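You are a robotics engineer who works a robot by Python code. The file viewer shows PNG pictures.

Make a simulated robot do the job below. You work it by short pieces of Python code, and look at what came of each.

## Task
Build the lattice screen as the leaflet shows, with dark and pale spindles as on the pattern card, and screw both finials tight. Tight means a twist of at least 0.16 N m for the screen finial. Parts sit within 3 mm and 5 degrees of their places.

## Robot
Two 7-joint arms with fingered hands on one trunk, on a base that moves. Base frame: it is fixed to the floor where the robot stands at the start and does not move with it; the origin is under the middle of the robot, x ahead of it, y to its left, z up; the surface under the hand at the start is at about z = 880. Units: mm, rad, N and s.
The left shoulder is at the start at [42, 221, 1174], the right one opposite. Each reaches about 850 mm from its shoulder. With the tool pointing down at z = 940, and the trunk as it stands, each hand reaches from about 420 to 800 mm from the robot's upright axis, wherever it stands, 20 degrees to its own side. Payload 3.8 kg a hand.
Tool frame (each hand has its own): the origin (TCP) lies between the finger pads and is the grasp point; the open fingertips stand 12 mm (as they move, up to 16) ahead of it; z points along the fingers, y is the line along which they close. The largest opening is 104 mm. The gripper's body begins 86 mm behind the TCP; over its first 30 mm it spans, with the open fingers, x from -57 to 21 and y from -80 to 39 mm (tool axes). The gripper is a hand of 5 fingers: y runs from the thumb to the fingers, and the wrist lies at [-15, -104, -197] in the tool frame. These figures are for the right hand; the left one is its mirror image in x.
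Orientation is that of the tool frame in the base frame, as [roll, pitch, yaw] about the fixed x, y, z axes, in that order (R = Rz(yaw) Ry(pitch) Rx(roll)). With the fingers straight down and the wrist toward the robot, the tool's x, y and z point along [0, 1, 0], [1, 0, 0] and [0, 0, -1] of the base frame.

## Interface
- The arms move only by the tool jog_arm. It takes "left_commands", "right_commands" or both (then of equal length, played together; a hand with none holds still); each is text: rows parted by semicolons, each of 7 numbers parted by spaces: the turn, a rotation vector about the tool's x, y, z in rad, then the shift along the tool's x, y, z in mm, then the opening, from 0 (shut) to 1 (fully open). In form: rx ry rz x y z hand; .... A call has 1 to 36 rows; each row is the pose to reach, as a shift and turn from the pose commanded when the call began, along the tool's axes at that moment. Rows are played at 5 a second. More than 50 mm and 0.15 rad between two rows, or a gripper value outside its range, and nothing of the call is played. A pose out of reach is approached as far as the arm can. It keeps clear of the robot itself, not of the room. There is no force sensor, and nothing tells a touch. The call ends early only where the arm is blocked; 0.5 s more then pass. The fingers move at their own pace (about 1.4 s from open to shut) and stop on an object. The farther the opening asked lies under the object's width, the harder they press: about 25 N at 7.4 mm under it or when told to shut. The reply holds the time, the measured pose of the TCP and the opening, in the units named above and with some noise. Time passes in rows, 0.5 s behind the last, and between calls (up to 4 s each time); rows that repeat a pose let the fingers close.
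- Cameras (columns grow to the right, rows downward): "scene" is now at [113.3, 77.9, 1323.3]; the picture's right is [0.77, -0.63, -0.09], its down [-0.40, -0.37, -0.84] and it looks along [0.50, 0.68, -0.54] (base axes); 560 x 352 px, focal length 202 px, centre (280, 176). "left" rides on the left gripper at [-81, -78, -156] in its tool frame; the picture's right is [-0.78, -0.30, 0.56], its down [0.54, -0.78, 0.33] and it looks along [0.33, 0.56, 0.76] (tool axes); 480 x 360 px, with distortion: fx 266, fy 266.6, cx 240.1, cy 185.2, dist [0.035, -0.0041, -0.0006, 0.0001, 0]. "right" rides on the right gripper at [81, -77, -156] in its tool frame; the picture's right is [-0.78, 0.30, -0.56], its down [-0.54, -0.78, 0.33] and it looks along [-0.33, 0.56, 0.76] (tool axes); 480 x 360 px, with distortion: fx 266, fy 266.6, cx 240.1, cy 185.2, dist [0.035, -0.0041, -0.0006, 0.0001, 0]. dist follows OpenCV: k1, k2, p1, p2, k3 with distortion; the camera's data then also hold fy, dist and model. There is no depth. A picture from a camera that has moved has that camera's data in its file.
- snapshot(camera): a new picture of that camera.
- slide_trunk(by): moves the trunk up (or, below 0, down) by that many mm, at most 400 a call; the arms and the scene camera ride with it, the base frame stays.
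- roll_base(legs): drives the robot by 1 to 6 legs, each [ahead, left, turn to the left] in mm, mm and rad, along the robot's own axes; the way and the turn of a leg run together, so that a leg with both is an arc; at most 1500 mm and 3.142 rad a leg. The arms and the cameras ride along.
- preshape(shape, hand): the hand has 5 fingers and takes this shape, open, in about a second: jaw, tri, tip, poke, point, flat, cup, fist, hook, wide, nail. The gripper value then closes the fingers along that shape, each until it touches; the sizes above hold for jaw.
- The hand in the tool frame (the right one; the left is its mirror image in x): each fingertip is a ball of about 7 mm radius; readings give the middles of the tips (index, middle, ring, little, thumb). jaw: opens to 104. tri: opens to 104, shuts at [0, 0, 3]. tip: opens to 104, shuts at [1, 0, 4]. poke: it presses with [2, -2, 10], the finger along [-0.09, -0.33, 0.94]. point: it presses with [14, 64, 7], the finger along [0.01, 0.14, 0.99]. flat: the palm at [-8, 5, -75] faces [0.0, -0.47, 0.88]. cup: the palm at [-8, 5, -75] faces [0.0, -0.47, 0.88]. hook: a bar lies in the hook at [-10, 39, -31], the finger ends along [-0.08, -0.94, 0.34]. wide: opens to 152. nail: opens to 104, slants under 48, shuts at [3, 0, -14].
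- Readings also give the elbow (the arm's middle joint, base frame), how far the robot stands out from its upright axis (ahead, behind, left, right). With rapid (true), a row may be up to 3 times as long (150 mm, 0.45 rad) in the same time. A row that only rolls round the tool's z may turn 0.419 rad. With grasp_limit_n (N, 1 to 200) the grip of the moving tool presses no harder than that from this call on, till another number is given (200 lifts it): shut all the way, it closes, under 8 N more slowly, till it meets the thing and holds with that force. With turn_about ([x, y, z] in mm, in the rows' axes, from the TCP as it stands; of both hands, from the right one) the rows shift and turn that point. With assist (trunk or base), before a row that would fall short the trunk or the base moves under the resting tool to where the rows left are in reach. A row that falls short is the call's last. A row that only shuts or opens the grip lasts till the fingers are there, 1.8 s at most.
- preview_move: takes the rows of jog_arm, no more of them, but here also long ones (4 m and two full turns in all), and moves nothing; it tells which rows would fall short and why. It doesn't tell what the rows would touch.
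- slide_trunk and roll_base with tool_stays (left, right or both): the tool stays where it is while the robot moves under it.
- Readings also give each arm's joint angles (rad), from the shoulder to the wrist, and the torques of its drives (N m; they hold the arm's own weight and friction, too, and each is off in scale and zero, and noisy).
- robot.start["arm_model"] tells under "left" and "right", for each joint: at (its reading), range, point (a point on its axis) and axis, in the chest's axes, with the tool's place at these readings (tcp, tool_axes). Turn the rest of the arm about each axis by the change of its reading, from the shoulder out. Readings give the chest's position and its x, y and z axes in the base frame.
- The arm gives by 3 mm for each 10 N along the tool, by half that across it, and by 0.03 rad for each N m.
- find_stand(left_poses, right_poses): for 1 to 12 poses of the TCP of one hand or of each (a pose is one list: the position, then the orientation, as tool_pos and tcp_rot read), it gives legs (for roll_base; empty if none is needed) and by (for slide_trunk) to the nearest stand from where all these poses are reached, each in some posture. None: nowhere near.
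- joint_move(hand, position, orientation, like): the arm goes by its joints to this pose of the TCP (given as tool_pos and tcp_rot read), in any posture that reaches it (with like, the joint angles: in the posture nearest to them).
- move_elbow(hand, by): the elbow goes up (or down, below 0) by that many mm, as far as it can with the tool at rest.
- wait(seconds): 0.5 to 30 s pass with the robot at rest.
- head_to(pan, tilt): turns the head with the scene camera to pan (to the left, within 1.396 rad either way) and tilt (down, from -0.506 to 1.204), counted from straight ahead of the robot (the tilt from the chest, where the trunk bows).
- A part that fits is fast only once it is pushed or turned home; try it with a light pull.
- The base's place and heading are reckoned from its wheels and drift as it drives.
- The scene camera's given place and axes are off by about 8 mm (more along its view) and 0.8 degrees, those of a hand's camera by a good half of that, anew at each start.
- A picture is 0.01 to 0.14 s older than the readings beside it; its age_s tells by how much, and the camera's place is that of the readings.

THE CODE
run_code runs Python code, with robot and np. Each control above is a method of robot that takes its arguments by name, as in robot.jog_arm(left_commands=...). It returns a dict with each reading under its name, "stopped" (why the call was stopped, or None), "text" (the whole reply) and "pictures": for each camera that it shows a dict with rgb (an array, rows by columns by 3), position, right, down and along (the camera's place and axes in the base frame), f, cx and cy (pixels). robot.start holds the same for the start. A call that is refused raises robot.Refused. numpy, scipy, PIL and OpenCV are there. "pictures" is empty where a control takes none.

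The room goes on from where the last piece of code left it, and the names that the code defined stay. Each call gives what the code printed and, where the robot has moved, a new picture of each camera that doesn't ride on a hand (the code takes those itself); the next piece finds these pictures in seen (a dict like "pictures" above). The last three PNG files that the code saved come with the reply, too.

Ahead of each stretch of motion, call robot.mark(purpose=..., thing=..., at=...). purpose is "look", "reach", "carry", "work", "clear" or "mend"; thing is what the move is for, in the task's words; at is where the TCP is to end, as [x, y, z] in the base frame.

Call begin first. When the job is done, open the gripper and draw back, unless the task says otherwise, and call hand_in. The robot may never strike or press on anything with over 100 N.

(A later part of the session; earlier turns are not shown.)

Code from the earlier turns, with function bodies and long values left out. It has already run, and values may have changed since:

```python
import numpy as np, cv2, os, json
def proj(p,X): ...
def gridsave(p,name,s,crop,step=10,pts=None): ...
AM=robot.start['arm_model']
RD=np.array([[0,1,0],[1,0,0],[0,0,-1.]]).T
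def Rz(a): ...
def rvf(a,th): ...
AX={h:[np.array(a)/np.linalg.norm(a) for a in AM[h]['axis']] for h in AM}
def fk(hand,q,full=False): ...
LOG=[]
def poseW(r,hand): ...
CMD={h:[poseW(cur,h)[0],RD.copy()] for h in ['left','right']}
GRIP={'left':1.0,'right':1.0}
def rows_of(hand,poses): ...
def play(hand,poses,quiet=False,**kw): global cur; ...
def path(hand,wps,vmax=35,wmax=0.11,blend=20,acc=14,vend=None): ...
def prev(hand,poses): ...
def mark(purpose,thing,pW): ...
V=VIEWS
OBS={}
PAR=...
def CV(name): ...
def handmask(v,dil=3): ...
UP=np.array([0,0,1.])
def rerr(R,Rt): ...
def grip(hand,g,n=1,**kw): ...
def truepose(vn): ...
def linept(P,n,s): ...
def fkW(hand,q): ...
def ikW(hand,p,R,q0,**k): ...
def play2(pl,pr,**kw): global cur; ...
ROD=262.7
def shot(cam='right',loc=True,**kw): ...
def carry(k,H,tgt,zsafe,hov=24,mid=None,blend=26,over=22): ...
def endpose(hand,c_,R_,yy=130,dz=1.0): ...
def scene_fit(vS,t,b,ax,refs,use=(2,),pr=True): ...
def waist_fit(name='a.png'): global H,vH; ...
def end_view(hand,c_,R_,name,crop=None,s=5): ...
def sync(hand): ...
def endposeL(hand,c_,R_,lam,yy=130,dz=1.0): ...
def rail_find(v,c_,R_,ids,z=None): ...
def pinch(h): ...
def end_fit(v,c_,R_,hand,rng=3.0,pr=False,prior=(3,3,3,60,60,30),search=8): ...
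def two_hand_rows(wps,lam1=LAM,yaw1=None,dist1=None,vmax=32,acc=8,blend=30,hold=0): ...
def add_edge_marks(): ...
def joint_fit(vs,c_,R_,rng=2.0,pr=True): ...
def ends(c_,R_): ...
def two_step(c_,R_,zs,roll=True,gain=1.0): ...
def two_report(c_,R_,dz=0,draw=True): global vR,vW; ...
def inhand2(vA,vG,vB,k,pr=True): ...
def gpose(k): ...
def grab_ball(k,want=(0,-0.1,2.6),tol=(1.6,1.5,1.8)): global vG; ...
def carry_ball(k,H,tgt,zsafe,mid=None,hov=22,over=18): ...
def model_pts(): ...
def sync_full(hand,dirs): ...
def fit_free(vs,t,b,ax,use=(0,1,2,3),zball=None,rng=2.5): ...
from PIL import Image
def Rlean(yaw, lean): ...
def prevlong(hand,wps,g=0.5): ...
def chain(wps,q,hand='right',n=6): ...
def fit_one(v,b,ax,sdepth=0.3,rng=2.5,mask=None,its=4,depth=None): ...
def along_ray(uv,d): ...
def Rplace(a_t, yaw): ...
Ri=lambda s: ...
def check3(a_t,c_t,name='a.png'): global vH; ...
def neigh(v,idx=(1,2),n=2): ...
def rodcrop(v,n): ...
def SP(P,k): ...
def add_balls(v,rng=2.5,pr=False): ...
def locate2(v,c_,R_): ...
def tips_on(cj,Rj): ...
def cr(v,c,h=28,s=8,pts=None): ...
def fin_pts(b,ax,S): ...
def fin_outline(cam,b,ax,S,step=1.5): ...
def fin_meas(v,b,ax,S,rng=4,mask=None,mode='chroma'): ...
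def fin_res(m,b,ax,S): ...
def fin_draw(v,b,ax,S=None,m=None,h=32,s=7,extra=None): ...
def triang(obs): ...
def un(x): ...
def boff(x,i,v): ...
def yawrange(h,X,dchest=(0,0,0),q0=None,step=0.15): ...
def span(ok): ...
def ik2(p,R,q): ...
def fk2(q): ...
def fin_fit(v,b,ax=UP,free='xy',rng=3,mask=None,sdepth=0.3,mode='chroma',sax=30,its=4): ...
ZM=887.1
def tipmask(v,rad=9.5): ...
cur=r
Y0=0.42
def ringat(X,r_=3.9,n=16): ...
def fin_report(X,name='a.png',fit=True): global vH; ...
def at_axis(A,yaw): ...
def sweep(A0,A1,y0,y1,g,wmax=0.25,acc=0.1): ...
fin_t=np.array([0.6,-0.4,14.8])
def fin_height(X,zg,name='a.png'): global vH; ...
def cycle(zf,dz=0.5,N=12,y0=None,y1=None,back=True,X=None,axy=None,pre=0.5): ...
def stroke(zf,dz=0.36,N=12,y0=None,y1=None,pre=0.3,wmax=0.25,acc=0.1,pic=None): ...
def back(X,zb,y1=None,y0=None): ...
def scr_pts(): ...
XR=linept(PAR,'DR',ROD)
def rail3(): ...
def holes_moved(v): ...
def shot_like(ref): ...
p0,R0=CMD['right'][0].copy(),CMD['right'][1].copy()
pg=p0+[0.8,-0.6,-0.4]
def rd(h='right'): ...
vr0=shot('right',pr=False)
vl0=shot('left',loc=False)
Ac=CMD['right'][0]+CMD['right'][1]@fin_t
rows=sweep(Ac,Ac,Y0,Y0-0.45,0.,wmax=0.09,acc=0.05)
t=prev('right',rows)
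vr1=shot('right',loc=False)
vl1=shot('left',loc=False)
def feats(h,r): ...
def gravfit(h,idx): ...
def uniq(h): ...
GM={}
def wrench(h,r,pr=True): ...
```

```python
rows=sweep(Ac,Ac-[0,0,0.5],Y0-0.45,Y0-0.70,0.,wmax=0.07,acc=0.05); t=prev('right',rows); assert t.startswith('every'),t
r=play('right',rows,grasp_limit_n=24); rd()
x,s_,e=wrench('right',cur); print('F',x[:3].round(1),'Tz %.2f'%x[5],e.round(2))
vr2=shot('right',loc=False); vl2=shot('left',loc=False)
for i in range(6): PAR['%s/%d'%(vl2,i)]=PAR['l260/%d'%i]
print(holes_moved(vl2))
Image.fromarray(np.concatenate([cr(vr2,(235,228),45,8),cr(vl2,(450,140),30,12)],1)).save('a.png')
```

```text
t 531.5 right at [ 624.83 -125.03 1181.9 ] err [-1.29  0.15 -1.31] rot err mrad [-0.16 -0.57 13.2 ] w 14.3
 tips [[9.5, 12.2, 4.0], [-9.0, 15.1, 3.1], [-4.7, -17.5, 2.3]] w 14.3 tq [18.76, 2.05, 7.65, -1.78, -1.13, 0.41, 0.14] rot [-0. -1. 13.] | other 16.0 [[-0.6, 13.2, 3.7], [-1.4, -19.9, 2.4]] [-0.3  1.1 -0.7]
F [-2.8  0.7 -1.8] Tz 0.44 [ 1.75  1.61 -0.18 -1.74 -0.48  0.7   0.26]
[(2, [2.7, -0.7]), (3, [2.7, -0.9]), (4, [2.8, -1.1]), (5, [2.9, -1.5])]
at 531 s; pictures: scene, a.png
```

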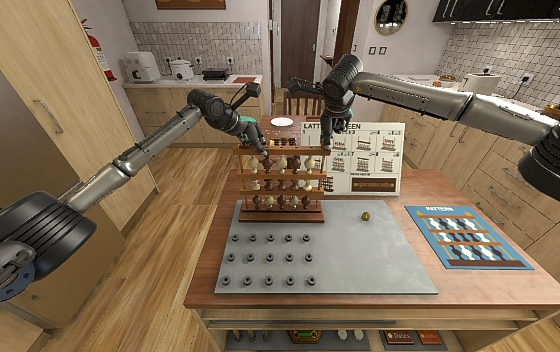

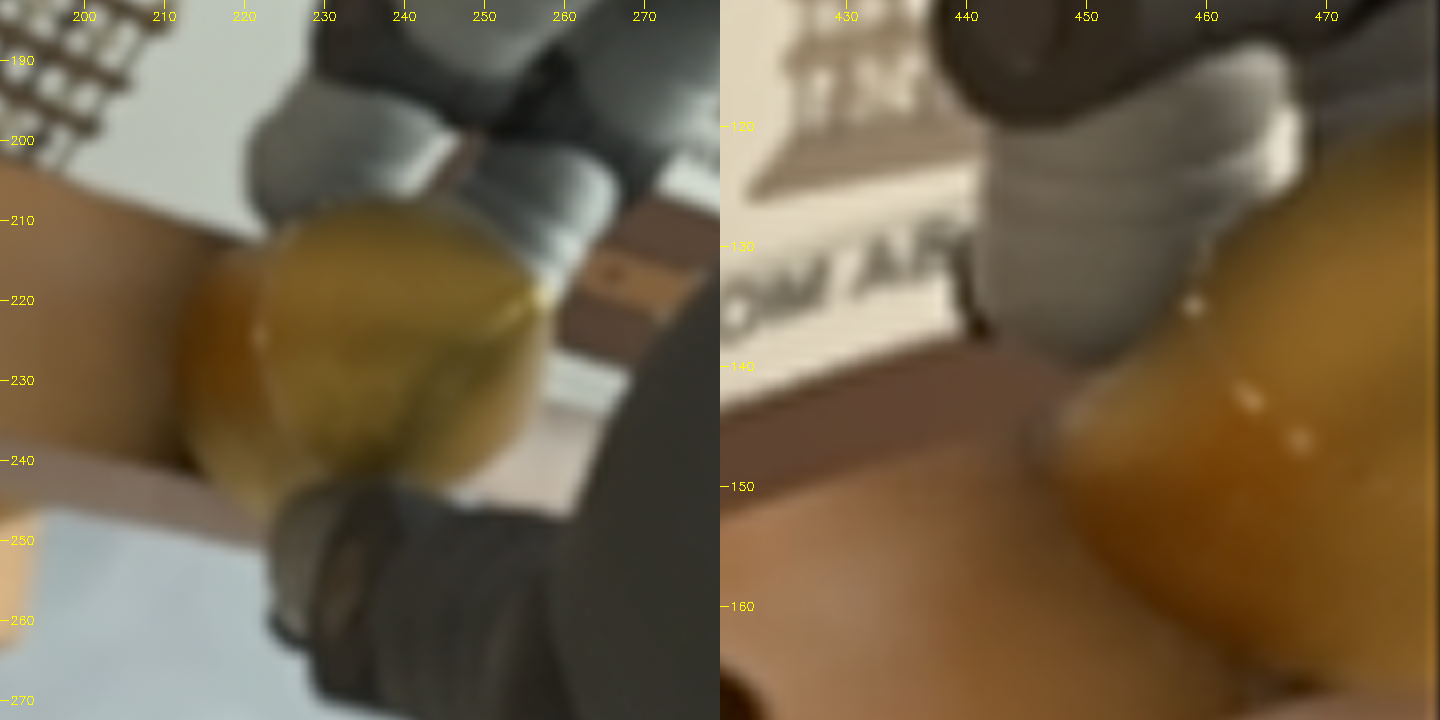

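```python
XL=linept(PAR,'DL',ROD); F1=np.array([602.5,-304.8,ZM]); RF=Rz(-0.1)@RD
pr,Rr_=CMD['right']; pl,Rl_=CMD['left']
base=[(pr+[0,0,35],Rr_),((610,-260,1195),RF),(F1+[0,0,100],RF),(F1+[0,0,15],RF),(F1+[0,0,120],RF),((560,-200,1200),Rz(0.1)@RD),((545,60,1235),Rz(0.4)@RD)]
for y0 in (0.7,0.6,0.5,0.4):
    print(y0,prevlong('right',base+[(XL+[0,0,45],Rz(y0)@RD),(XL+[0,0,8],Rz(y0)@RD)]+[(XL+[0,0,8],Rz(y)@RD) for y in (0.3,0.2,0.1,0,-0.1,-0.2)],0.4).split('right fingertips')[0][:170])
qL=np.array(cur['left_joint angles']); ok,res=yawrange('left',XL+[0,0,5],q0=qL,step=0.1); print(ok[0],ok[-1])
def segd(a,b,c,d):
    s=np.linspace(0,1,12)[:,None]; return np.linalg.norm((a+(b-a)*s)[:,None]-(c+(d-c)*s)[None],axis=2).min()
def caps(h,q):
    p,R,pts=fkW(h,q); sx=1 if h=='right' else -1; T=lambda x,y,z: p+R@[sx*x,y,z]
    return [('fore',pts[3],pts[5],40),('wrist',pts[5],pts[6],48),('hand',pts[6],T(-15,15,-70),45),('fing',T(-10,45,-60),T(0,15,0),22),('thumb',T(5,-45,-70),T(0,-20,0),15),('cam',T(81,-77,-156),T(10,-85,-170),24)]
c_,R_=rail3(); qR=np.array(cur['right_joint angles'])
for lam,yy in ((0.25,55),(0.3,50),(0.2,65)):
    pS,RSt=endposeL('right',c_,R_,lam,yy=yy,dz=0.5); q,ep,er,mg=ikW('right',pS,RSt,qR); CR=caps('right',q)
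    print(lam,yy,round(ep,1),[(float(y),)+min((round(segd(a[1],a[2],b[1],b[2])-a[3]-b[3]),a[0],b[0]) for a in caps('left',res[y][1]) for b in CR) for y in (1.5,1.2,0.9,0.6,0.3,0.0,-0.5)])
```

```text
0.7 right hand would fall short: row 8, 9, 10, 11, 12, 13, 14, 15 (row 8: joint 7 at its end (1 is at the shoulder); short by 11.0 mm and 0.035 rad; no clear posture reaches 
0.6 right hand would fall short: row 10, 11, 12, 13, 14, 15 (row 10: the arm would meet the other arm; short by 0.0 mm and 0.105 rad; no clear posture reaches the last pose f
0.5 right hand would fall short: row 10, 11, 12, 13, 14, 15 (row 10: the arm would meet the other arm; short by 1.0 mm and 0.105 rad; no clear posture reaches the last pose f
0.4 right hand would fall short: row 8, 9, 10, 11, 12, 13, 14, 15 (row 8: the arm would meet the other arm; short by 31.0 mm and 0.0 rad; no clear posture reaches the last po
-1.5 1.4
0.25 55 0.0 [(1.5, 9, 'fore', 'cam'), (1.2, 4, 'wrist', 'cam'), (0.9, 15, 'wrist', 'cam'), (0.6, 20, 'cam', 'cam'), (0.3, 5, 'cam', 'cam'), (0.0, 16, 'cam', 'cam'), (-0.5, 66, 'cam', 'cam')]
0.3 50 0.0 [(1.5, 11, 'fore', 'cam'), (1.2, 6, 'wrist', 'cam'), (0.9, 17, 'wrist', 'cam'), (0.6, 22, 'cam', 'cam'), (0.3, 7, 'cam', 'cam'), (0.0, 19, 'cam', 'cam'), (-0.5, 69, 'cam', 'cam')]
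0.2 65 0.0 [(1.5, 11, 'fore', 'cam'), (1.2, 7, 'wrist', 'cam'), (0.9, 17, 'wrist', 'cam'), (0.6, 21, 'cam', 'cam'), (0.3, 6, 'cam', 'cam'), (0.0, 17, 'cam', 'cam'), (-0.5, 67, 'cam', 'cam')]
at 531 s; pictures: scene
```

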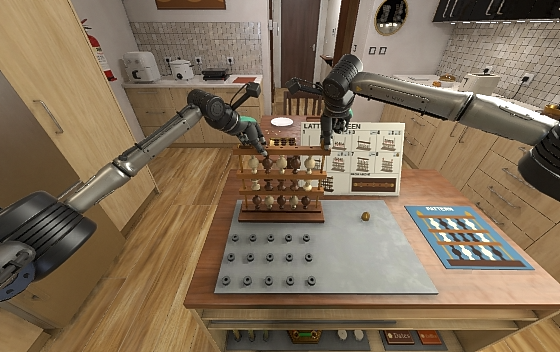

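```python
parkL=(np.array([520,380,1250.]),Rz(0.2)@RD)
def prev2(wl,wr,gl=0.42,gr=0.4):
    n=max(len(wl),len(wr)); wl=wl+[wl[-1]]*(n-len(wl)); wr=wr+[wr[-1]]*(n-len(wr))
    return robot.preview_move(left_commands=rows_of('left',[(np.array(p_,float),R_,gl) for p_,R_ in wl]),right_commands=rows_of('right',[(np.array(p_,float),R_,gr) for p_,R_ in wr]))['text'].split('left fingertips')[0]
wl=[(pl+[0,20,50],Rl_),parkL]
for y0 in (0.62,0.55,0.45):
    print(y0,prev2(wl,base+[(XL+[0,0,45],Rz(y0)@RD),(XL+[0,0,8],Rz(y0)@RD)]+[(XL+[0,0,8],Rz(y)@RD) for y in (0.3,0.2,0.1,0,-0.1,-0.2)])[:220])
for y0 in (0.6,0.5,0.4): print(y0,chain([(XR+[0,0,45],Rz(0.3)@RD),((545,60,1235),Rz(0.4)@RD),(XL+[0,0,40],Rz(y0)@RD)],qR)[-1])
```

```text
0.62 right hand would fall short: row 15 (row 15: joint 2 at its end (1 is at the shoulder); short by 1.0 mm and 0.052 rad; no clear posture reaches the last pose from here; it does with the base 71.0 mm ahead and 71.0 to the
0.55 right hand would fall short: row 15 (row 15: joint 2 at its end (1 is at the shoulder); short by 1.0 mm and 0.052 rad; no clear posture reaches the last pose from here; it does with the base 71.0 mm ahead and 71.0 to the
0.45 right hand would fall short: row 15 (row 15: joint 2 at its end (1 is at the shoulder); short by 1.0 mm and 0.052 rad; no clear posture reaches the last pose from here; it does with the base 71.0 mm ahead and 71.0 to the
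0.6 (array([ 1.76, -0.18, -1.54,  0.56, -1.58,  1.08, -2.95]), np.float64(0.895025205210141), np.float64(0.023381305069379334), np.float64(0.04999999999999982))
0.5 (array([ 1.77, -0.18, -1.57,  0.59, -1.63,  1.08, -2.83]), np.float64(3.8788084748251155e-13), np.float64(2.4451221740664043e-16), np.float64(0.17568154502392686))
0.4 (array([ 1.78, -0.19, -1.6 ,  0.61, -1.67,  1.1 , -2.69]), np.float64(1.449228509952941e-13), np.float64(2.4080968355088324e-16), np.float64(0.2130714346514973))
at 531 s; pictures: scene
```

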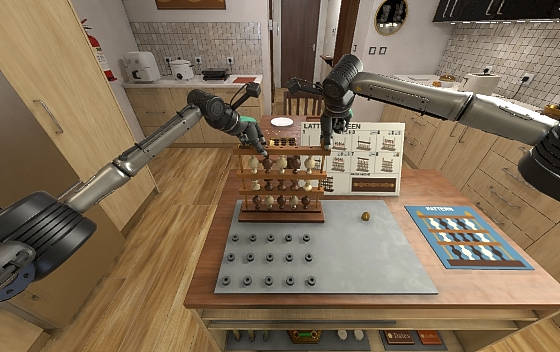

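```python
mark('clear','finial',pr+[0,0,35]); r=grip('right',0.42); r=grip('left',0.42)
v=shot('right'); print(holes_moved(v))
GF=F1+[0,0,14.6]+np.array([-0.8,-0.6,1.6])-RF@[0.6,-0.4,0]
rl=path('left',[(pl+[0,20,50],Rl_),((570,250,1250),Rz(0.1)@RD),parkL],vmax=34,acc=10,blend=25)
rr=path('right',[(pr+[0,0,36],Rr_),((612,-255,1200),RF),(GF+[0,0,110],RF),(GF,RF)],vmax=34,acc=9,blend=26)
n=max(len(rl),len(rr)); t=robot.preview_move(left_commands=rows_of('left',rl+[rl[-1]]*(n-len(rl))),right_commands=rows_of('right',rr+[rr[-1]]*(n-len(rr))))['text']; print(len(rl),len(rr),t[:80]); assert t.startswith('every')
print([r_[0].round().tolist() for r_ in rr[:8]])
mark('reach','finial',GF); r=play2(rl,rr)
vA=shot('right'); p,R=truepose(vA); bA,aA,m_=fin_fit(vA,F1,mask=handmask(V[vA]),rng=5,its=6); print(bA,'in tool',(bA-p)@R,'track',p-CMD['right'][0],[cur['right_fingertips'][i] for i in (0,1,4)])
Image.fromarray(fin_draw(vA,bA,UP,m=m_,h=50,s=8)).save('a.png')
vs=shot('scene',loc=False); gridsave(V[vs]['rgb'].astype(np.uint8),'b.png',7,(220,120,360,240),10)
```

```text
t 533.2 right at [ 625.34 -125.07 1182.9 ] err [-0.79  0.11 -0.31] rot err mrad [-2.64 -1.94  0.21] w 44.8
t 534.9 left at [ 627.67   56.64 1159.2 ] err [-0.61  1.08 -0.38] rot err mrad [-5.02  5.76 -0.78] w 43.0
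r269 n 6 med 0.07 [-0.72  0.32 -0.58 -0.77 -0.81 -0.39] out []
[(4, [0.0, 0.0]), (5, [0.0, -0.0])]
15 18 every row is in reach
left fingertips at the last pose, as now bent (base frame)
[[626.0, -125.0, 1188.0], [626.0, -125.0, 1202.0], [625.0, -133.0, 1216.0], [622.0, -161.0, 1214.0], [619.0, -193.0, 1209.0], [615.0, -225.0, 1204.0], [612.0, -252.0, 1193.0], [610.0, -264.0, 1166.0]]
t 538.9 left at [ 520.97  381.98 1249.6 ] err [ 0.97  1.98 -0.4 ] rot [-4.63  2.73 -1.8 ] w 43.0
t 538.9 right at [ 601.64 -307.89  904.2 ] err [-0.4  -1.86  0.9 ] rot [ 3.92 -0.99 -1.8 ] w 44.8
r270 n 3 med 0.03 [-0.1  -0.06  0.1   0.03  0.    0.03] out []
[ 602.54 -304.64  887.1 ] in tool [ 2.27  0.84 16.16] track [-0.59 -0.83 -0.05] [[9.3, 29.0, 3.6], [-9.1, 28.9, 3.6], [-0.7, -30.4, 1.6]]
at 539 s; pictures: scene, a.png, b.png
```

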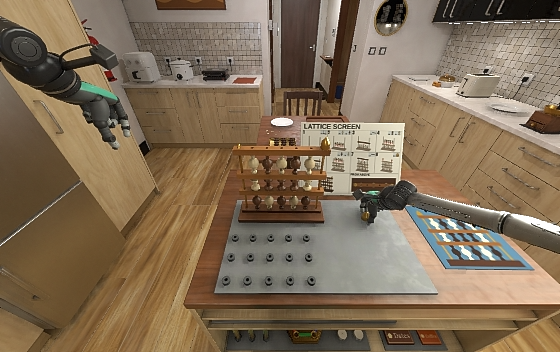

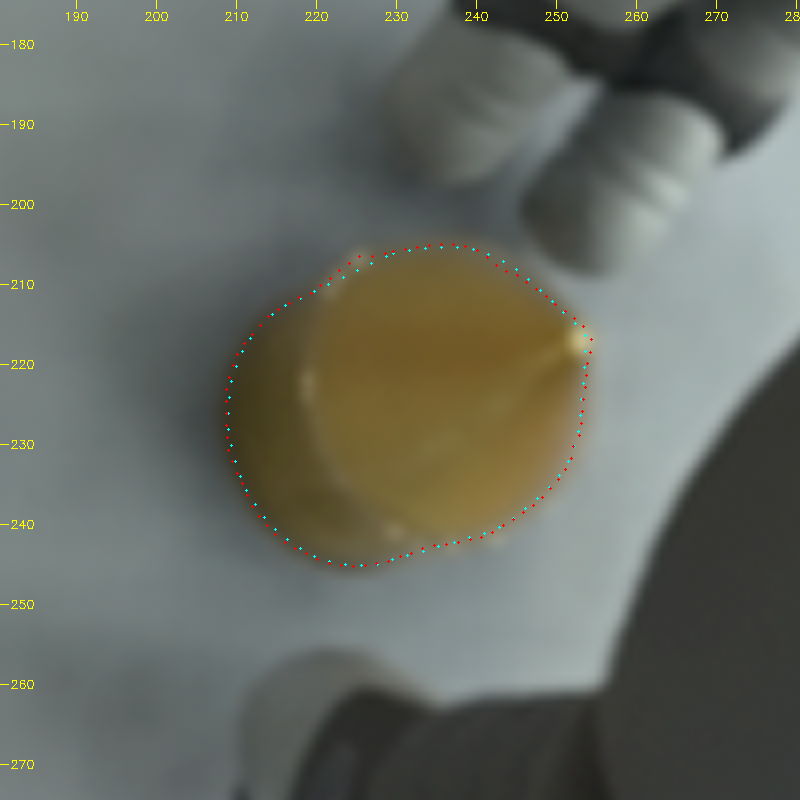

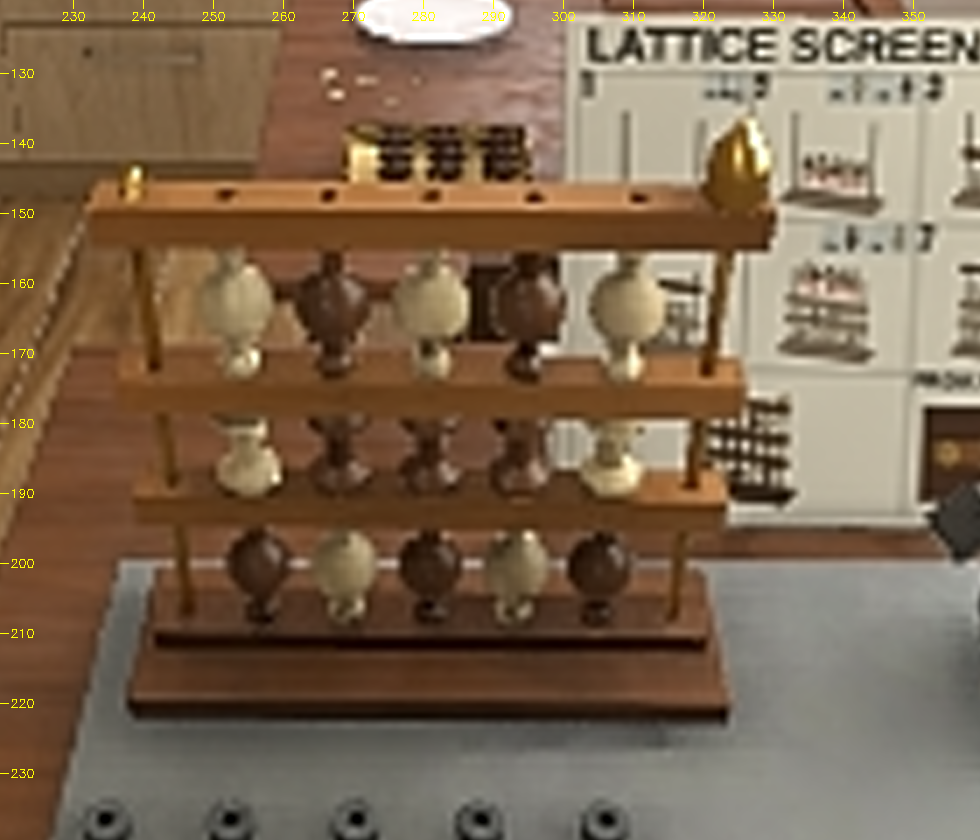

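```python
e=(bA-p)@R-np.array([1.1,-0.3,14.9]); pg=CMD['right'][0]+R@e*0.85
r=play('right',[(pg,RF,0.38),(pg,RF,0.)],grasp_limit_n=7); tips=np.array(cur['right_fingertips']); print(tips[[0,1,4]])
vG=shot('right',pr=False); p,R=truepose(vG)
bG,aG,m_=fin_fit(vG,bA,mask=tipmask(vG),rng=5,its=6); print('on mat',bG-bA,'in tool',(bG-p)@R)
b2,a2,m2=fin_fit(vG,bG,UP,'hand',mask=tipmask(vG),sdepth=0.1,sax=100); print('free tilt',b2-bG,a2[:2]*1000)
print('radial',np.linalg.norm(tips[[0,1,4],:2]-((bG-p)@R)[:2],axis=1))
Image.fromarray(fin_draw(vG,bG,UP,m=m_,h=50,s=8)).save('a.png')
```

```text
t 540.9 right at [ 601.15 -305.89  902.3 ] err [-1.95 -0.75  0.07] rot err mrad [ 1.93 -0.79 -1.8 ] w 23.5
[[  9.6  16.7   2.7]
 [ -9.3  14.8   3.5]
 [  0.  -19.7   2.7]]
on mat [-1.75  1.54  0.  ] in tool [ 1.74 -0.84 14.54]
free tilt [-0.13  0.51 -0.09] [  6.1  -35.45]
radial [19.22 19.15 18.94]
at 541 s; pictures: scene, a.png
```

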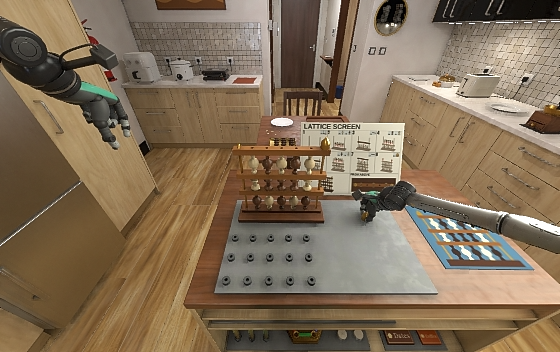

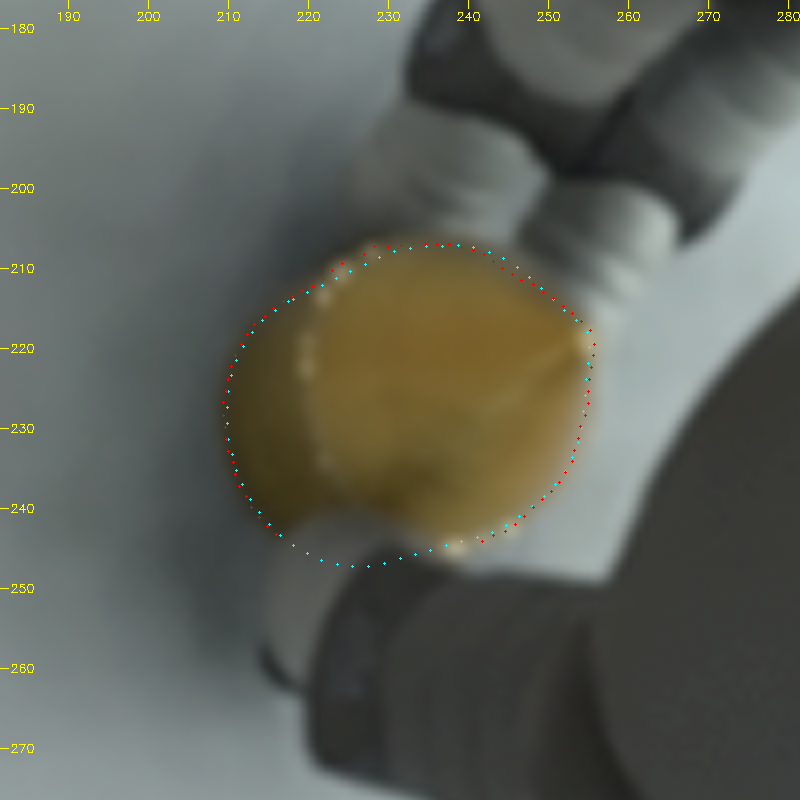

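```python
fin_t=np.array([0.9,-0.9,15.4]); RS=Rz(0.5)@RD; XL=linept(PAR,'DL',ROD); hov=XL+[0,0,27]-RS@fin_t; p0=CMD['right'][0].copy()
rows=path('right',[(p0+[0,0,90],RF),((565,-215,1200),Rz(0.1)@RD),((560,-40,1245),Rz(0.35)@RD),(hov+[-8,-20,14],RS),(hov,RS)],vmax=34,acc=9,blend=35)
t=prev('right',rows); print(len(rows),t[:100]); assert t.startswith('every')
mark('carry','finial',hov-[0,0,33]); r=play('right',rows,grasp_limit_n=14); print(cur['right_joint angles'])
vH=shot('right'); p,R=truepose(vH); print('foot-rod',p+R@fin_t-XL,'lean',-R[:2,2]*1000,[k_ for w_,k_ in OBS if w_==vH])
b2,a2,m2=fin_fit(vH,p+R@fin_t,-R[:,2],'hand',mask=tipmask(vH),sdepth=0.1,sax=0.1); print('fit in tool',(b2-p)@R,[cur['right_fingertips'][i] for i in (0,1,4)])
Image.fromarray(fin_draw(vH,b2,a2,h=56,s=8,extra=np.vstack([ringat(XL),ringat(XL-[0,0,12.6],4.5)]))).save('a.png'); gridsave(V[vH]['rgb'].astype(np.uint8),'b.png',2,(0,0,480,360),20,proj(CV(vH),scr_pts()))
```

```text
24 every row is in reach
right fingertips at the last pose, as now bent (base frame): [[445.0, 749.0, 1
t 546.2 right at [ 626.09  130.15 1220.3 ] err [-0.3  -1.21 -0.71] rot err mrad [ 1.16 -0.04  8.2 ] w 18.9
[1.724, -0.199, -1.433, 0.555, -1.761, 1.122, -2.859]
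r273 n 15 med 0.05 [-0.84 -2.23 -0.25  0.    0.06 -1.96] out []
foot-rod [ 0.12 -0.87 25.29] lean [-0.06 -1.3 ] ['Q3_2', 'hC3', 'hC4', 'L:SF:0', 'L:SF:26', 'L:SF:52', 'L:SF:78', 'L:SF:104', 'L:SF:130', 'L:ML:-80', 'L:ML:-40', 'L:ML:0', 'L:ML:40', 'L:ML:80', 'L:MB:170']
fit in tool [ 2.19 -0.34 15.76] [[7.5, 15.5, 4.1], [-8.7, 14.8, 3.2], [0.9, -19.1, 3.1]]
at 546 s; pictures: scene, a.png, b.png
```

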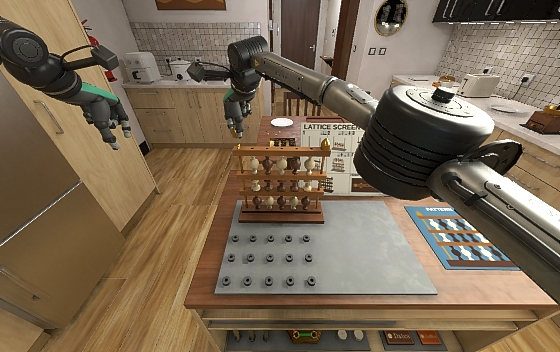

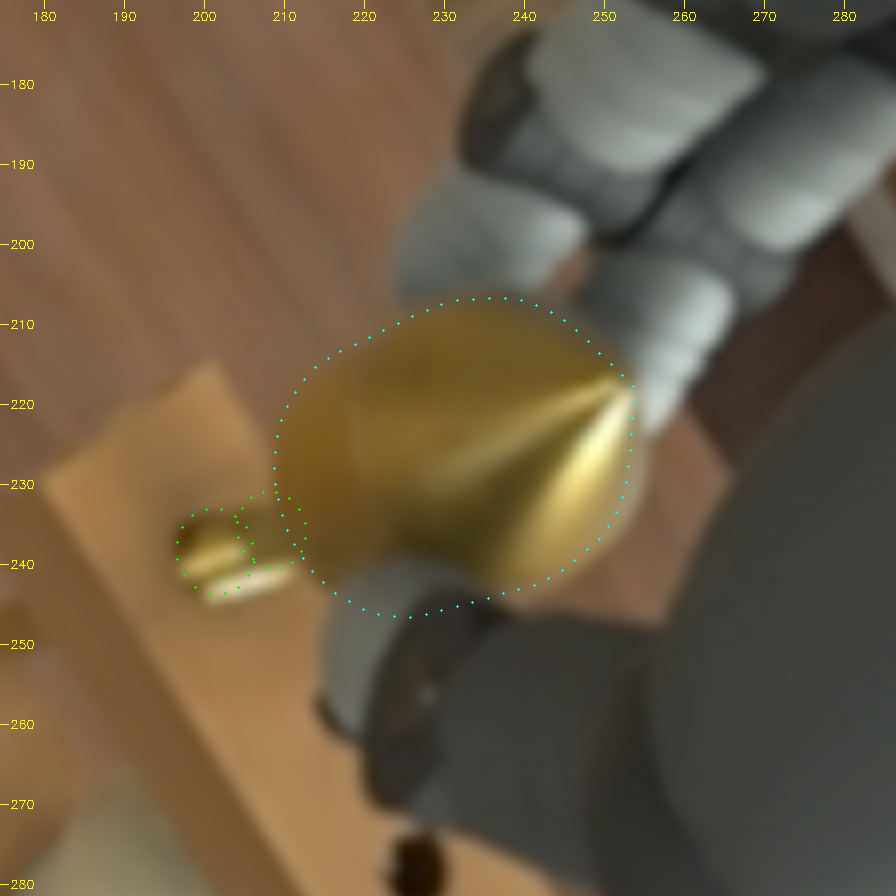

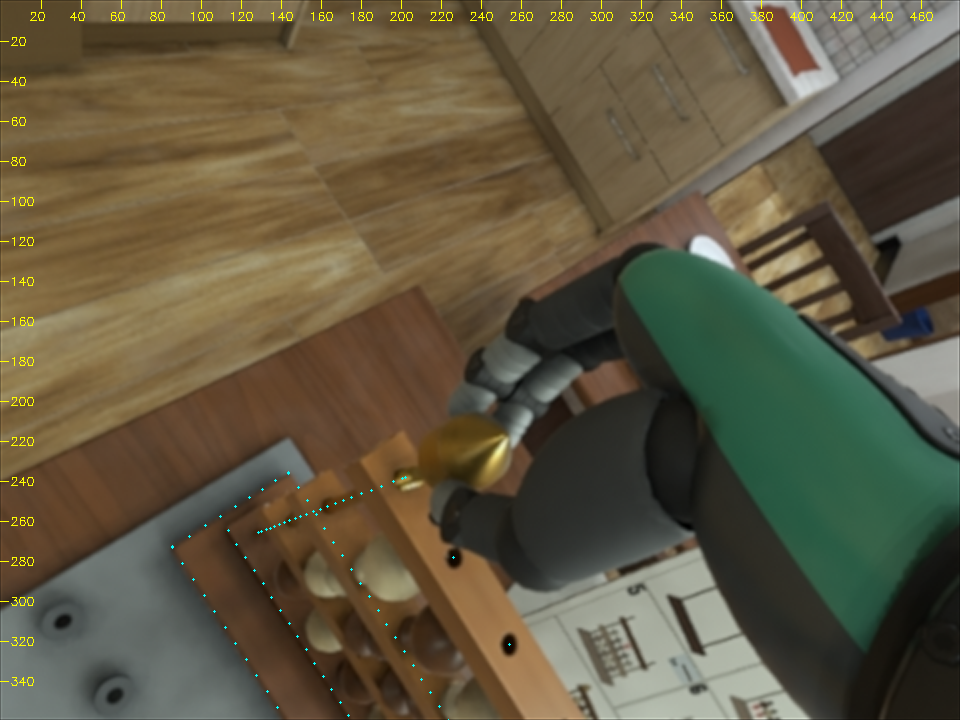

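```python
fin_t=np.array([2.25,-0.55,15.7]); XLt=XL+[-0.6,-0.4,0]
p0=CMD['right'][0].copy(); e=p+R@fin_t-XLt; print(e); pT=p0-e
r=play('right',[(pT+[0,0,z],RS,0.) for z in (20,12,6,3,2.2)])
b,b2=fin_report(XLt)
```

```text
[ 0.38  0.88 24.99]
t 547.4 right at [ 626.22  130.63 1198.3 ] err [0.21 0.15 0.08] rot err mrad [-0.59 -1.    3.2 ] w 19.0
r274 n 14 med 0.04 [-1.18  0.4  -2.46 -1.2  -1.09 -0.18] out []
r274 rigid foot-rod [0.25 0.68 2.96] lean [-1.49 -0.35] | fit [0.08 0.68 2.85] in tool [ 2.33 -0.7  15.81] | tilt fit [-32.39  37.12] | track [ 0.34 -0.2  -0.95]
   tips [[8.8, 15.7, 4.3], [-8.7, 14.8, 3.2], [0.9, -19.1, 3.1]] tq [17.92, 0.71, 5.3, 0.59, -0.13, -0.75, -0.17]
at 547 s; pictures: scene, a.png
```

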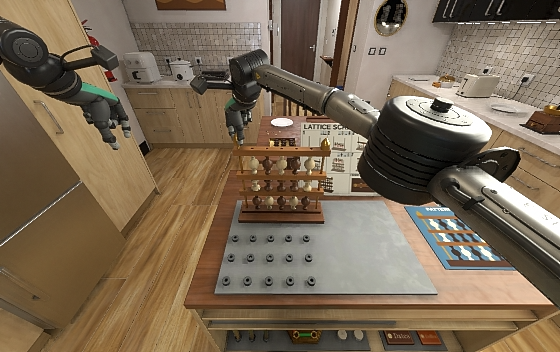

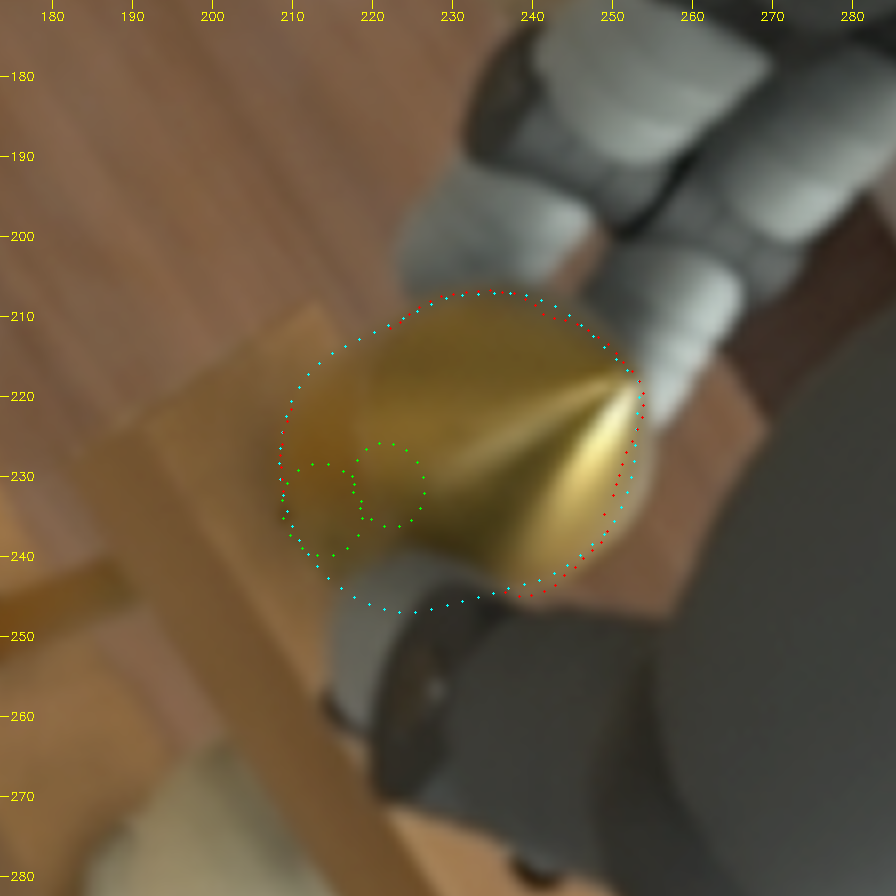

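```python
p0=CMD['right'][0].copy()
r=play('right',[(p0+[-0.2,-0.6,-z],RS,0.) for z in (1,3,5,7,8.5,9.3)])
b,b2=fin_report(XLt); x,s_,e=wrench('right',cur); print('F',x[:3].round(1))
```

```text
t 549.1 right at [ 625.5  129.9 1189.3] err [-0.31  0.02  0.38] rot err mrad [-0.59 -1.    2.2 ] w 20.7
r275 n 14 med 0.04 [-0.52 -1.28 -1.74  0.01 -0.88  0.45] out []
r275 rigid foot-rod [-0.57  0.44 -6.84] lean [-2.76  1.06] | fit [-0.14  0.55 -6.55] in tool [ 2.14 -0.12 15.41] | tilt fit [-34.89  20.3 ] | track [-0.3   0.18 -1.44]
   tips [[8.8, 15.7, 4.3], [-8.8, 15.3, 4.2], [-0.1, -18.7, 3.1]] tq [18.51, 0.63, 5.44, 1.08, 0.04, -0.46, -0.15]
F [ 0.9 -2.3 -1.8]
at 549 s; pictures: scene, a.png
```

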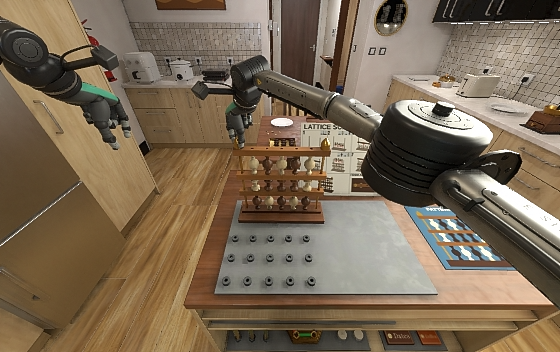

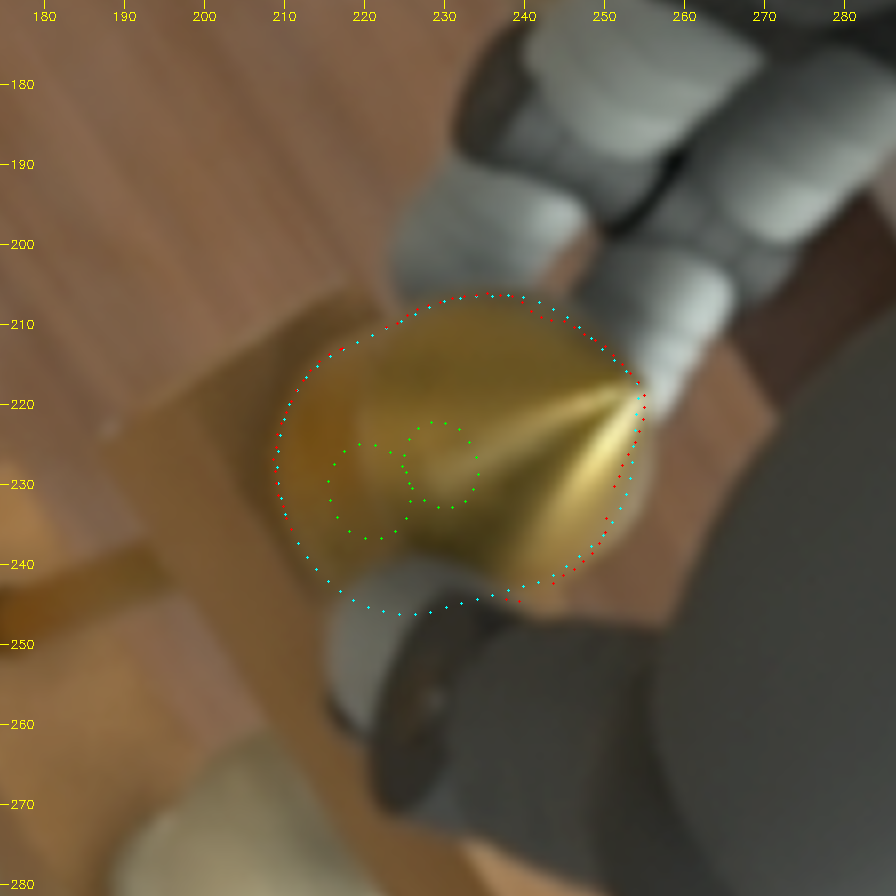

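```python
Ac=CMD['right'][0]+CMD['right'][1]@fin_t; A1=Ac+[0,0.2,-1.2]
rows=[(*at_axis(A1,0.5),0.)]+sweep(A1,A1-[0,0,0.3],0.5,0.02,0.,wmax=0.15,acc=0.07)
t=prev('right',rows); assert t.startswith('every'),t
mark('work','finial',rows[-1][0]); r=play('right',rows); rd()
mark('clear','finial',rows[-1][0]+[0,0,40]); r=grip('right',0.42)
HAND='right'; z_=fin_height(XL,-6.8)
```

```text
t 550.6 right at [ 625.51  129.17 1189.3 ] err [ 0.66 -0.38  1.88] rot err mrad [ 6.17 -7.46  4.18] w 19.7
 tips [[8.2, 15.8, 3.4], [-9.2, 15.4, 2.9], [0.3, -18.2, 2.5]] w 19.7 tq [16.29, 1.34, 3.54, -0.38, -0.25, 0.23, -0.16] rot [ 6. -7.  4.] | other 43.0 [[0.2, 28.9, 4.2], [-0.9, -30.0, 3.6]] [ 0.9  2.3 -0.6]
t 552.3 right at [ 624.29  128.89 1188.3 ] err [-0.56 -0.67  0.88] rot err mrad [ 4.11 -4.5   6.19] w 43.3
r276 foot under rod top -7.67 side [-0.33 -0.36] tilt [ 33.99 -59.31] in tool [ 2.35  0.69 15.8 ] track [-0.72 -0.58 -0.68]
at 552 s; pictures: scene, a.png
```

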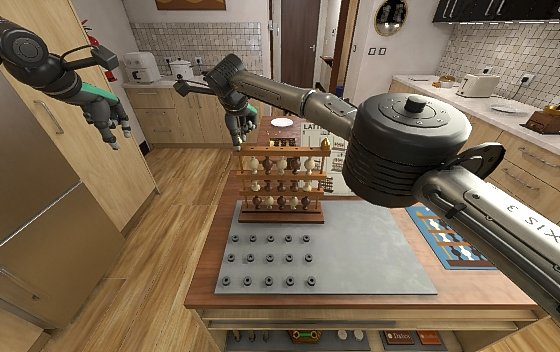

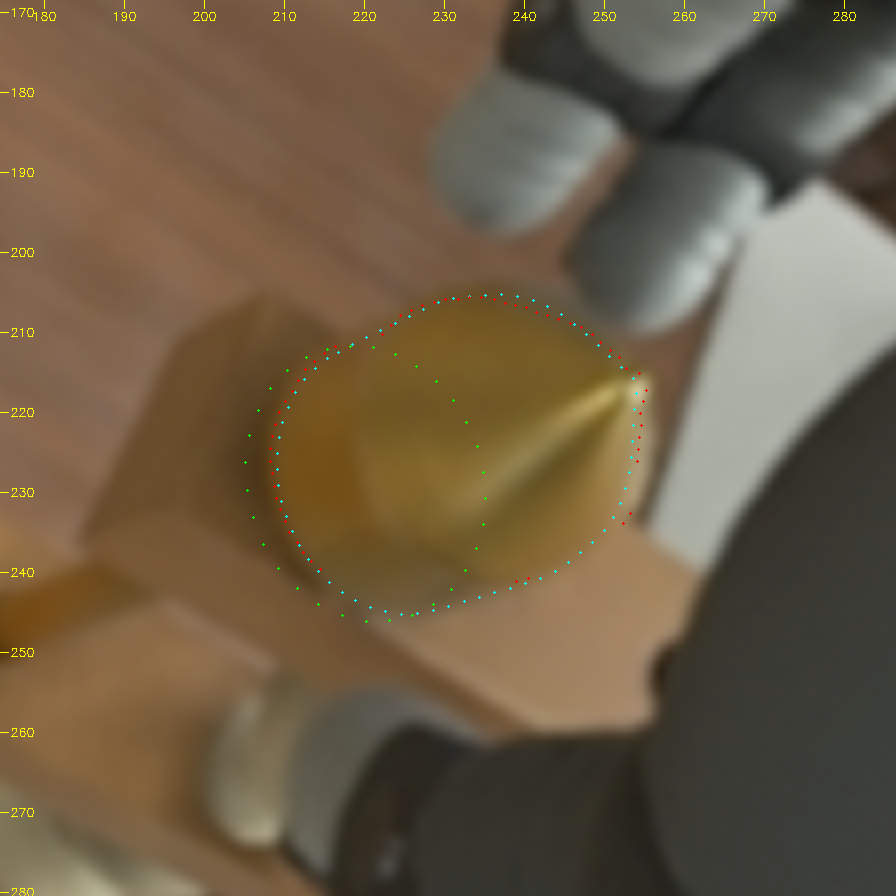

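```python
c_,R_=rail3(); pE,RE=endpose('right',c_,R_,yy=131,dz=0.5); pE=pE+[2.0,0,0]; hovE=pE+[0,-34,52]
pr,Rr_=CMD['right']; pl,Rl_=CMD['left']
wr=[(pr+[0,0,40],Rr_),((560,40,1245),Rz(0.1)@RD),((560,-140,1240),RE),(hovE,RE),(pE,RE)]
for yl in (1.5,1.4,1.3):
    wl=[(pl,Rl_)]*2+[((600,200,1245),Rz(yl*0.7)@RD),(XL+[0,0,45],Rz(yl)@RD),(XL+[0,0,8],Rz(yl)@RD)]+[(XL+[0,0,6],Rz(y)@RD) for y in (1.0,0.6,0.2,-0.2,-0.6,-1.0,-1.2,-1.3,-1.4,-1.5,-1.6)]
    print(yl,prev2(wl,wr)[:260])
```

```text
1.5 left hand would fall short: row 4, 5, 16 (row 4: the arm is stretched; short by 8.0 mm and 0.052 rad; no clear posture reaches the last pose from here; it does with the base 100.0 mm ahead and 0.0 to the left; it does with the tool turned by [0.122, -0.506, 0.
1.4 left hand would fall short: row 16 (row 16: the arm is stretched; short by 2.0 mm and 0.105 rad; no clear posture reaches the last pose from here; it does with the base 100.0 mm ahead and 0.0 to the left; it does with the tool turned by [0.122, -0.506, 0.0] ra
1.3 left hand would fall short: row 16 (row 16: the arm is stretched; short by 1.0 mm and 0.122 rad; no clear posture reaches the last pose from here; it does with the base 100.0 mm ahead and 0.0 to the left; it does with the tool turned by [0.122, -0.506, 0.0] ra
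at 552 s; pictures: scene
```

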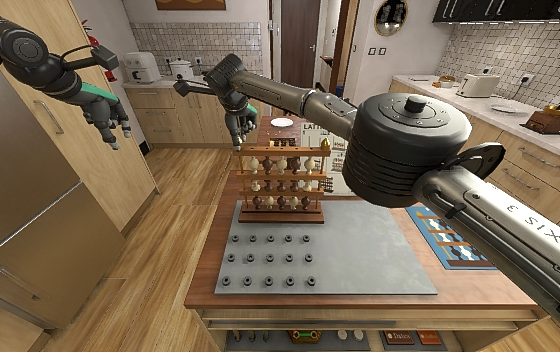

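```python
Y0,Y1=1.25,-1.3; fin_t=np.array([-0.4,0.3,14.8])
pL,RL0=at_axis(XL+[0,0,-7.2],Y0)
mark('reach','finial',pL); cur=robot.preshape(shape='tri',hand='left'); GRIP['left']=1.0
rr=path('right',[(pr+[0,0,40],Rr_),((560,40,1245),Rz(0.1)@RD),((565,-140,1240),RE),(hovE,RE)],vmax=34,acc=10,blend=24)
GRIP['left']=0.44
rl=path('left',[((590,230,1248),Rz(0.85)@RD),(pL+[0,0,48],RL0),(pL+[0,0,3],RL0)],vmax=30,wmax=0.1,acc=8,blend=20)
rl=[(pl,Rl_,0.44)]*4+rl; n=max(len(rl),len(rr)); rl=rl+[rl[-1]]*(n-len(rl)); rr=rr+[rr[-1]]*(n-len(rr))
t=robot.preview_move(left_commands=rows_of('left',rl),right_commands=rows_of('right',rr))['text']; print(n,t[:80]); assert t.startswith('every')
LP_=np.array([[-81,-77,-156],[15,-104,-197],[0,0,0]]); print([int(np.linalg.norm((a_[0]+LP_@a_[1].T)[:,None]-(b_[0]+(LP_*[-1,1,1])@b_[1].T)[None],axis=2).min()) for a_,b_ in zip(rl,rr)])
r=play2(rl,rr); HAND='left'
if not r['stopped']:
    z_=fin_height(XL,-7.2); gridsave(V[vH]['rgb'].astype(np.uint8),'b.png',2,(0,0,480,360),20,proj(CV(vH),scr_pts())); print([k_ for w_,k_ in OBS if w_==vH],cur['left_joint angles'])
```

```text
20 every row is in reach
left fingertips at the last pose, as now bent (base frame)
[128, 122, 118, 125, 136, 146, 164, 186, 210, 236, 265, 288, 286, 272, 260, 237, 219, 215, 214, 214]
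t 558.5 left at [ 625.58  132.05 1189.5 ] err [0.89 0.49 0.29] rot [-1.52  6.83  2.21] w 45.2
t 558.5 right at [ 626.68 -163.22 1211.3 ] err [-0.44 -0.27 -0.19] rot [ 3.    0.51 -0.3 ] w 43.4
l277 foot under rod top -8.80 side [-0.05  0.1 ] tilt [-51.35  -8.07] in tool [ 0.57  0.06 18.58] track [ 1.01  0.03 -0.82]
['Q3_1', 'Q3_2', 'hB4', 'hC4', 'L:MB:60'] [1.567, 0.051, -1.22, 0.728, 0.641, -1.943, 1.698]
at 559 s; pictures: scene, a.png, b.png
```

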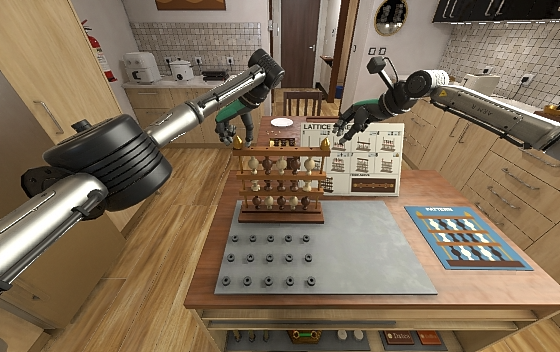

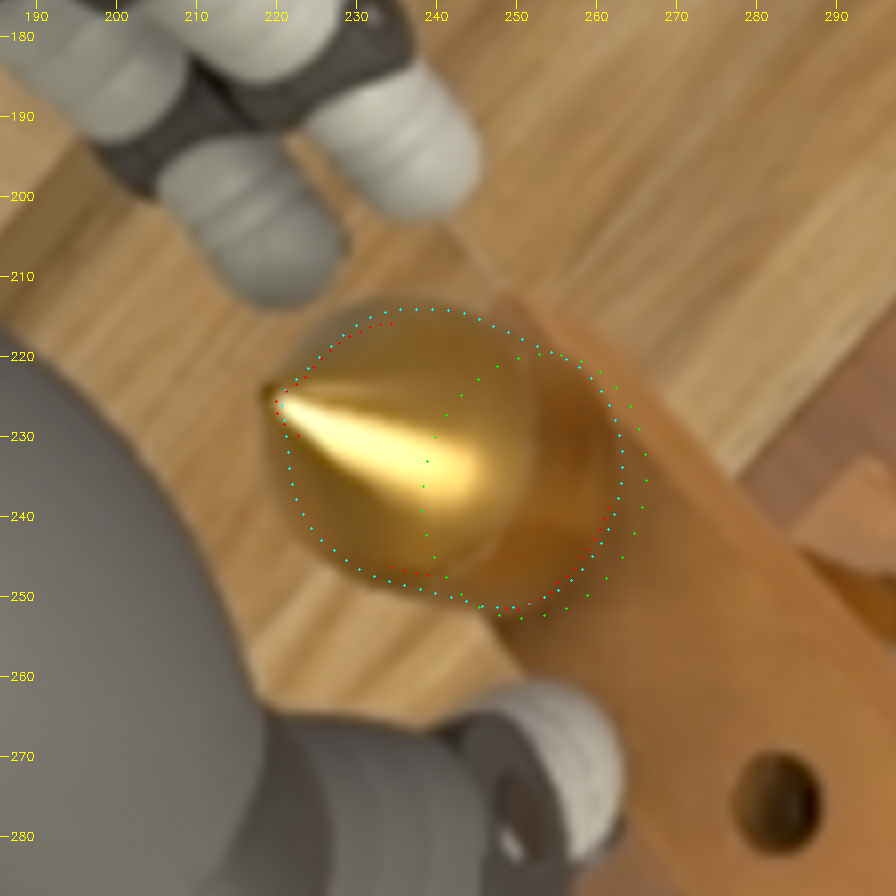

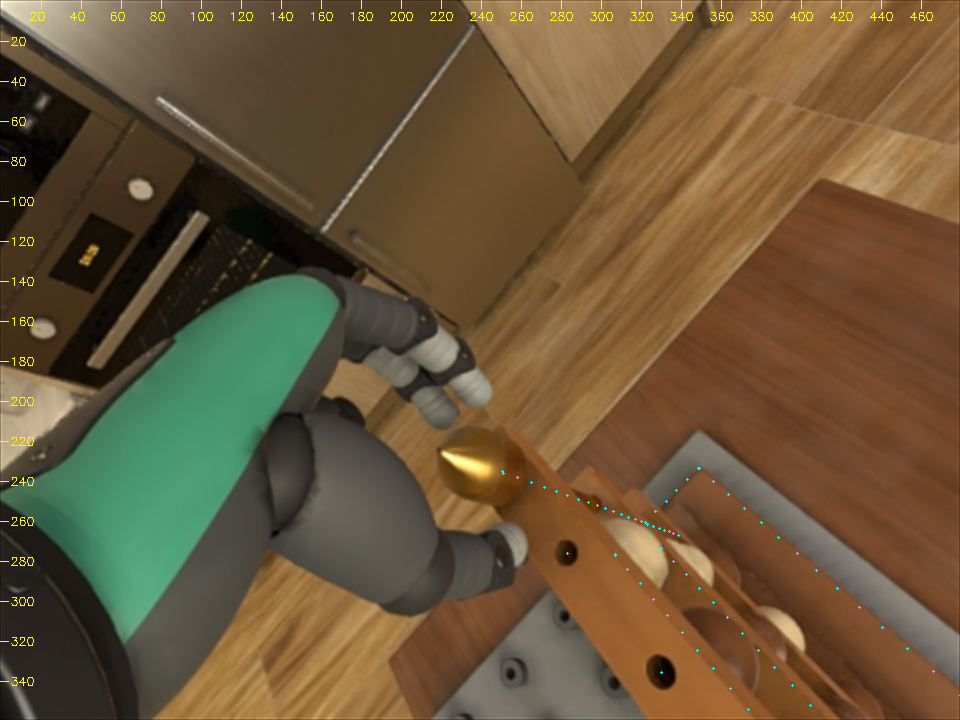

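```python
mark('reach','third rail',pE); cur=robot.preshape(shape='tip',hand='right'); GRIP['right']=0.44
rr=path('right',[(pE,RE)],vmax=18,acc=6); rr=[(*CMD['right'],0.44)]*2+rr
Y0=1.17; pL,RL0=at_axis(XL+[-0.6,0,-7.2+0.5],Y0); GRIP['left']=0.44
rl=[(pL,RL0,0.40)]*len(rr)
r=play2(rl,rr)
vr=end_view('right',c_,R_,'b.png')
def fin_h2(X,zg,name='a.png'):
    global vH
    vH=shot(HAND,pr=False); mk=tipmask(vH)
    bz,_,mz=fin_fit(vH,np.r_[X[:2],X[2]+zg],UP,'z',mask=mk,rng=2.5,mode='grad')
    p,R=truepose(vH); print(vH,'foot under rod top %.2f'%(bz[2]-X[2]),'in tool',(bz-p)@R,'track',p-CMD[HAND][0])
    if name: Image.fromarray(fin_draw(vH,bz,UP,m=mz,h=56,s=8,extra=ringat(np.r_[X[:2],X[2]-12.6],13,32))).save(name)
    return bz[2]-X[2]
zf=fin_h2(XL,-7.0); ZL=[zf]
```

```text
t 561.7 left at [ 623.04  132.24 1187.  ] err [-1.04  0.64  0.29] rot [-1.37  6.    4.21] w 39.8
t 561.7 right at [ 627.59 -128.18 1159.4 ] err [ 0.47  0.77 -0.09] rot [ 1.    0.51 -0.3 ] w 45.4
r278 n 17 med 0.08 [-1.32 -1.33 -0.75 -1.1  -1.6   0.55] out []
right tips on rail [[30.8, -130.4, -10.6], [-30.0, -131.3, -10.0]]
l279 foot under rod top -6.91 in tool [-0.39  0.73 14.39] track [ 0.48 -0.4  -0.62]
at 562 s; pictures: scene, b.png, a.png
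```

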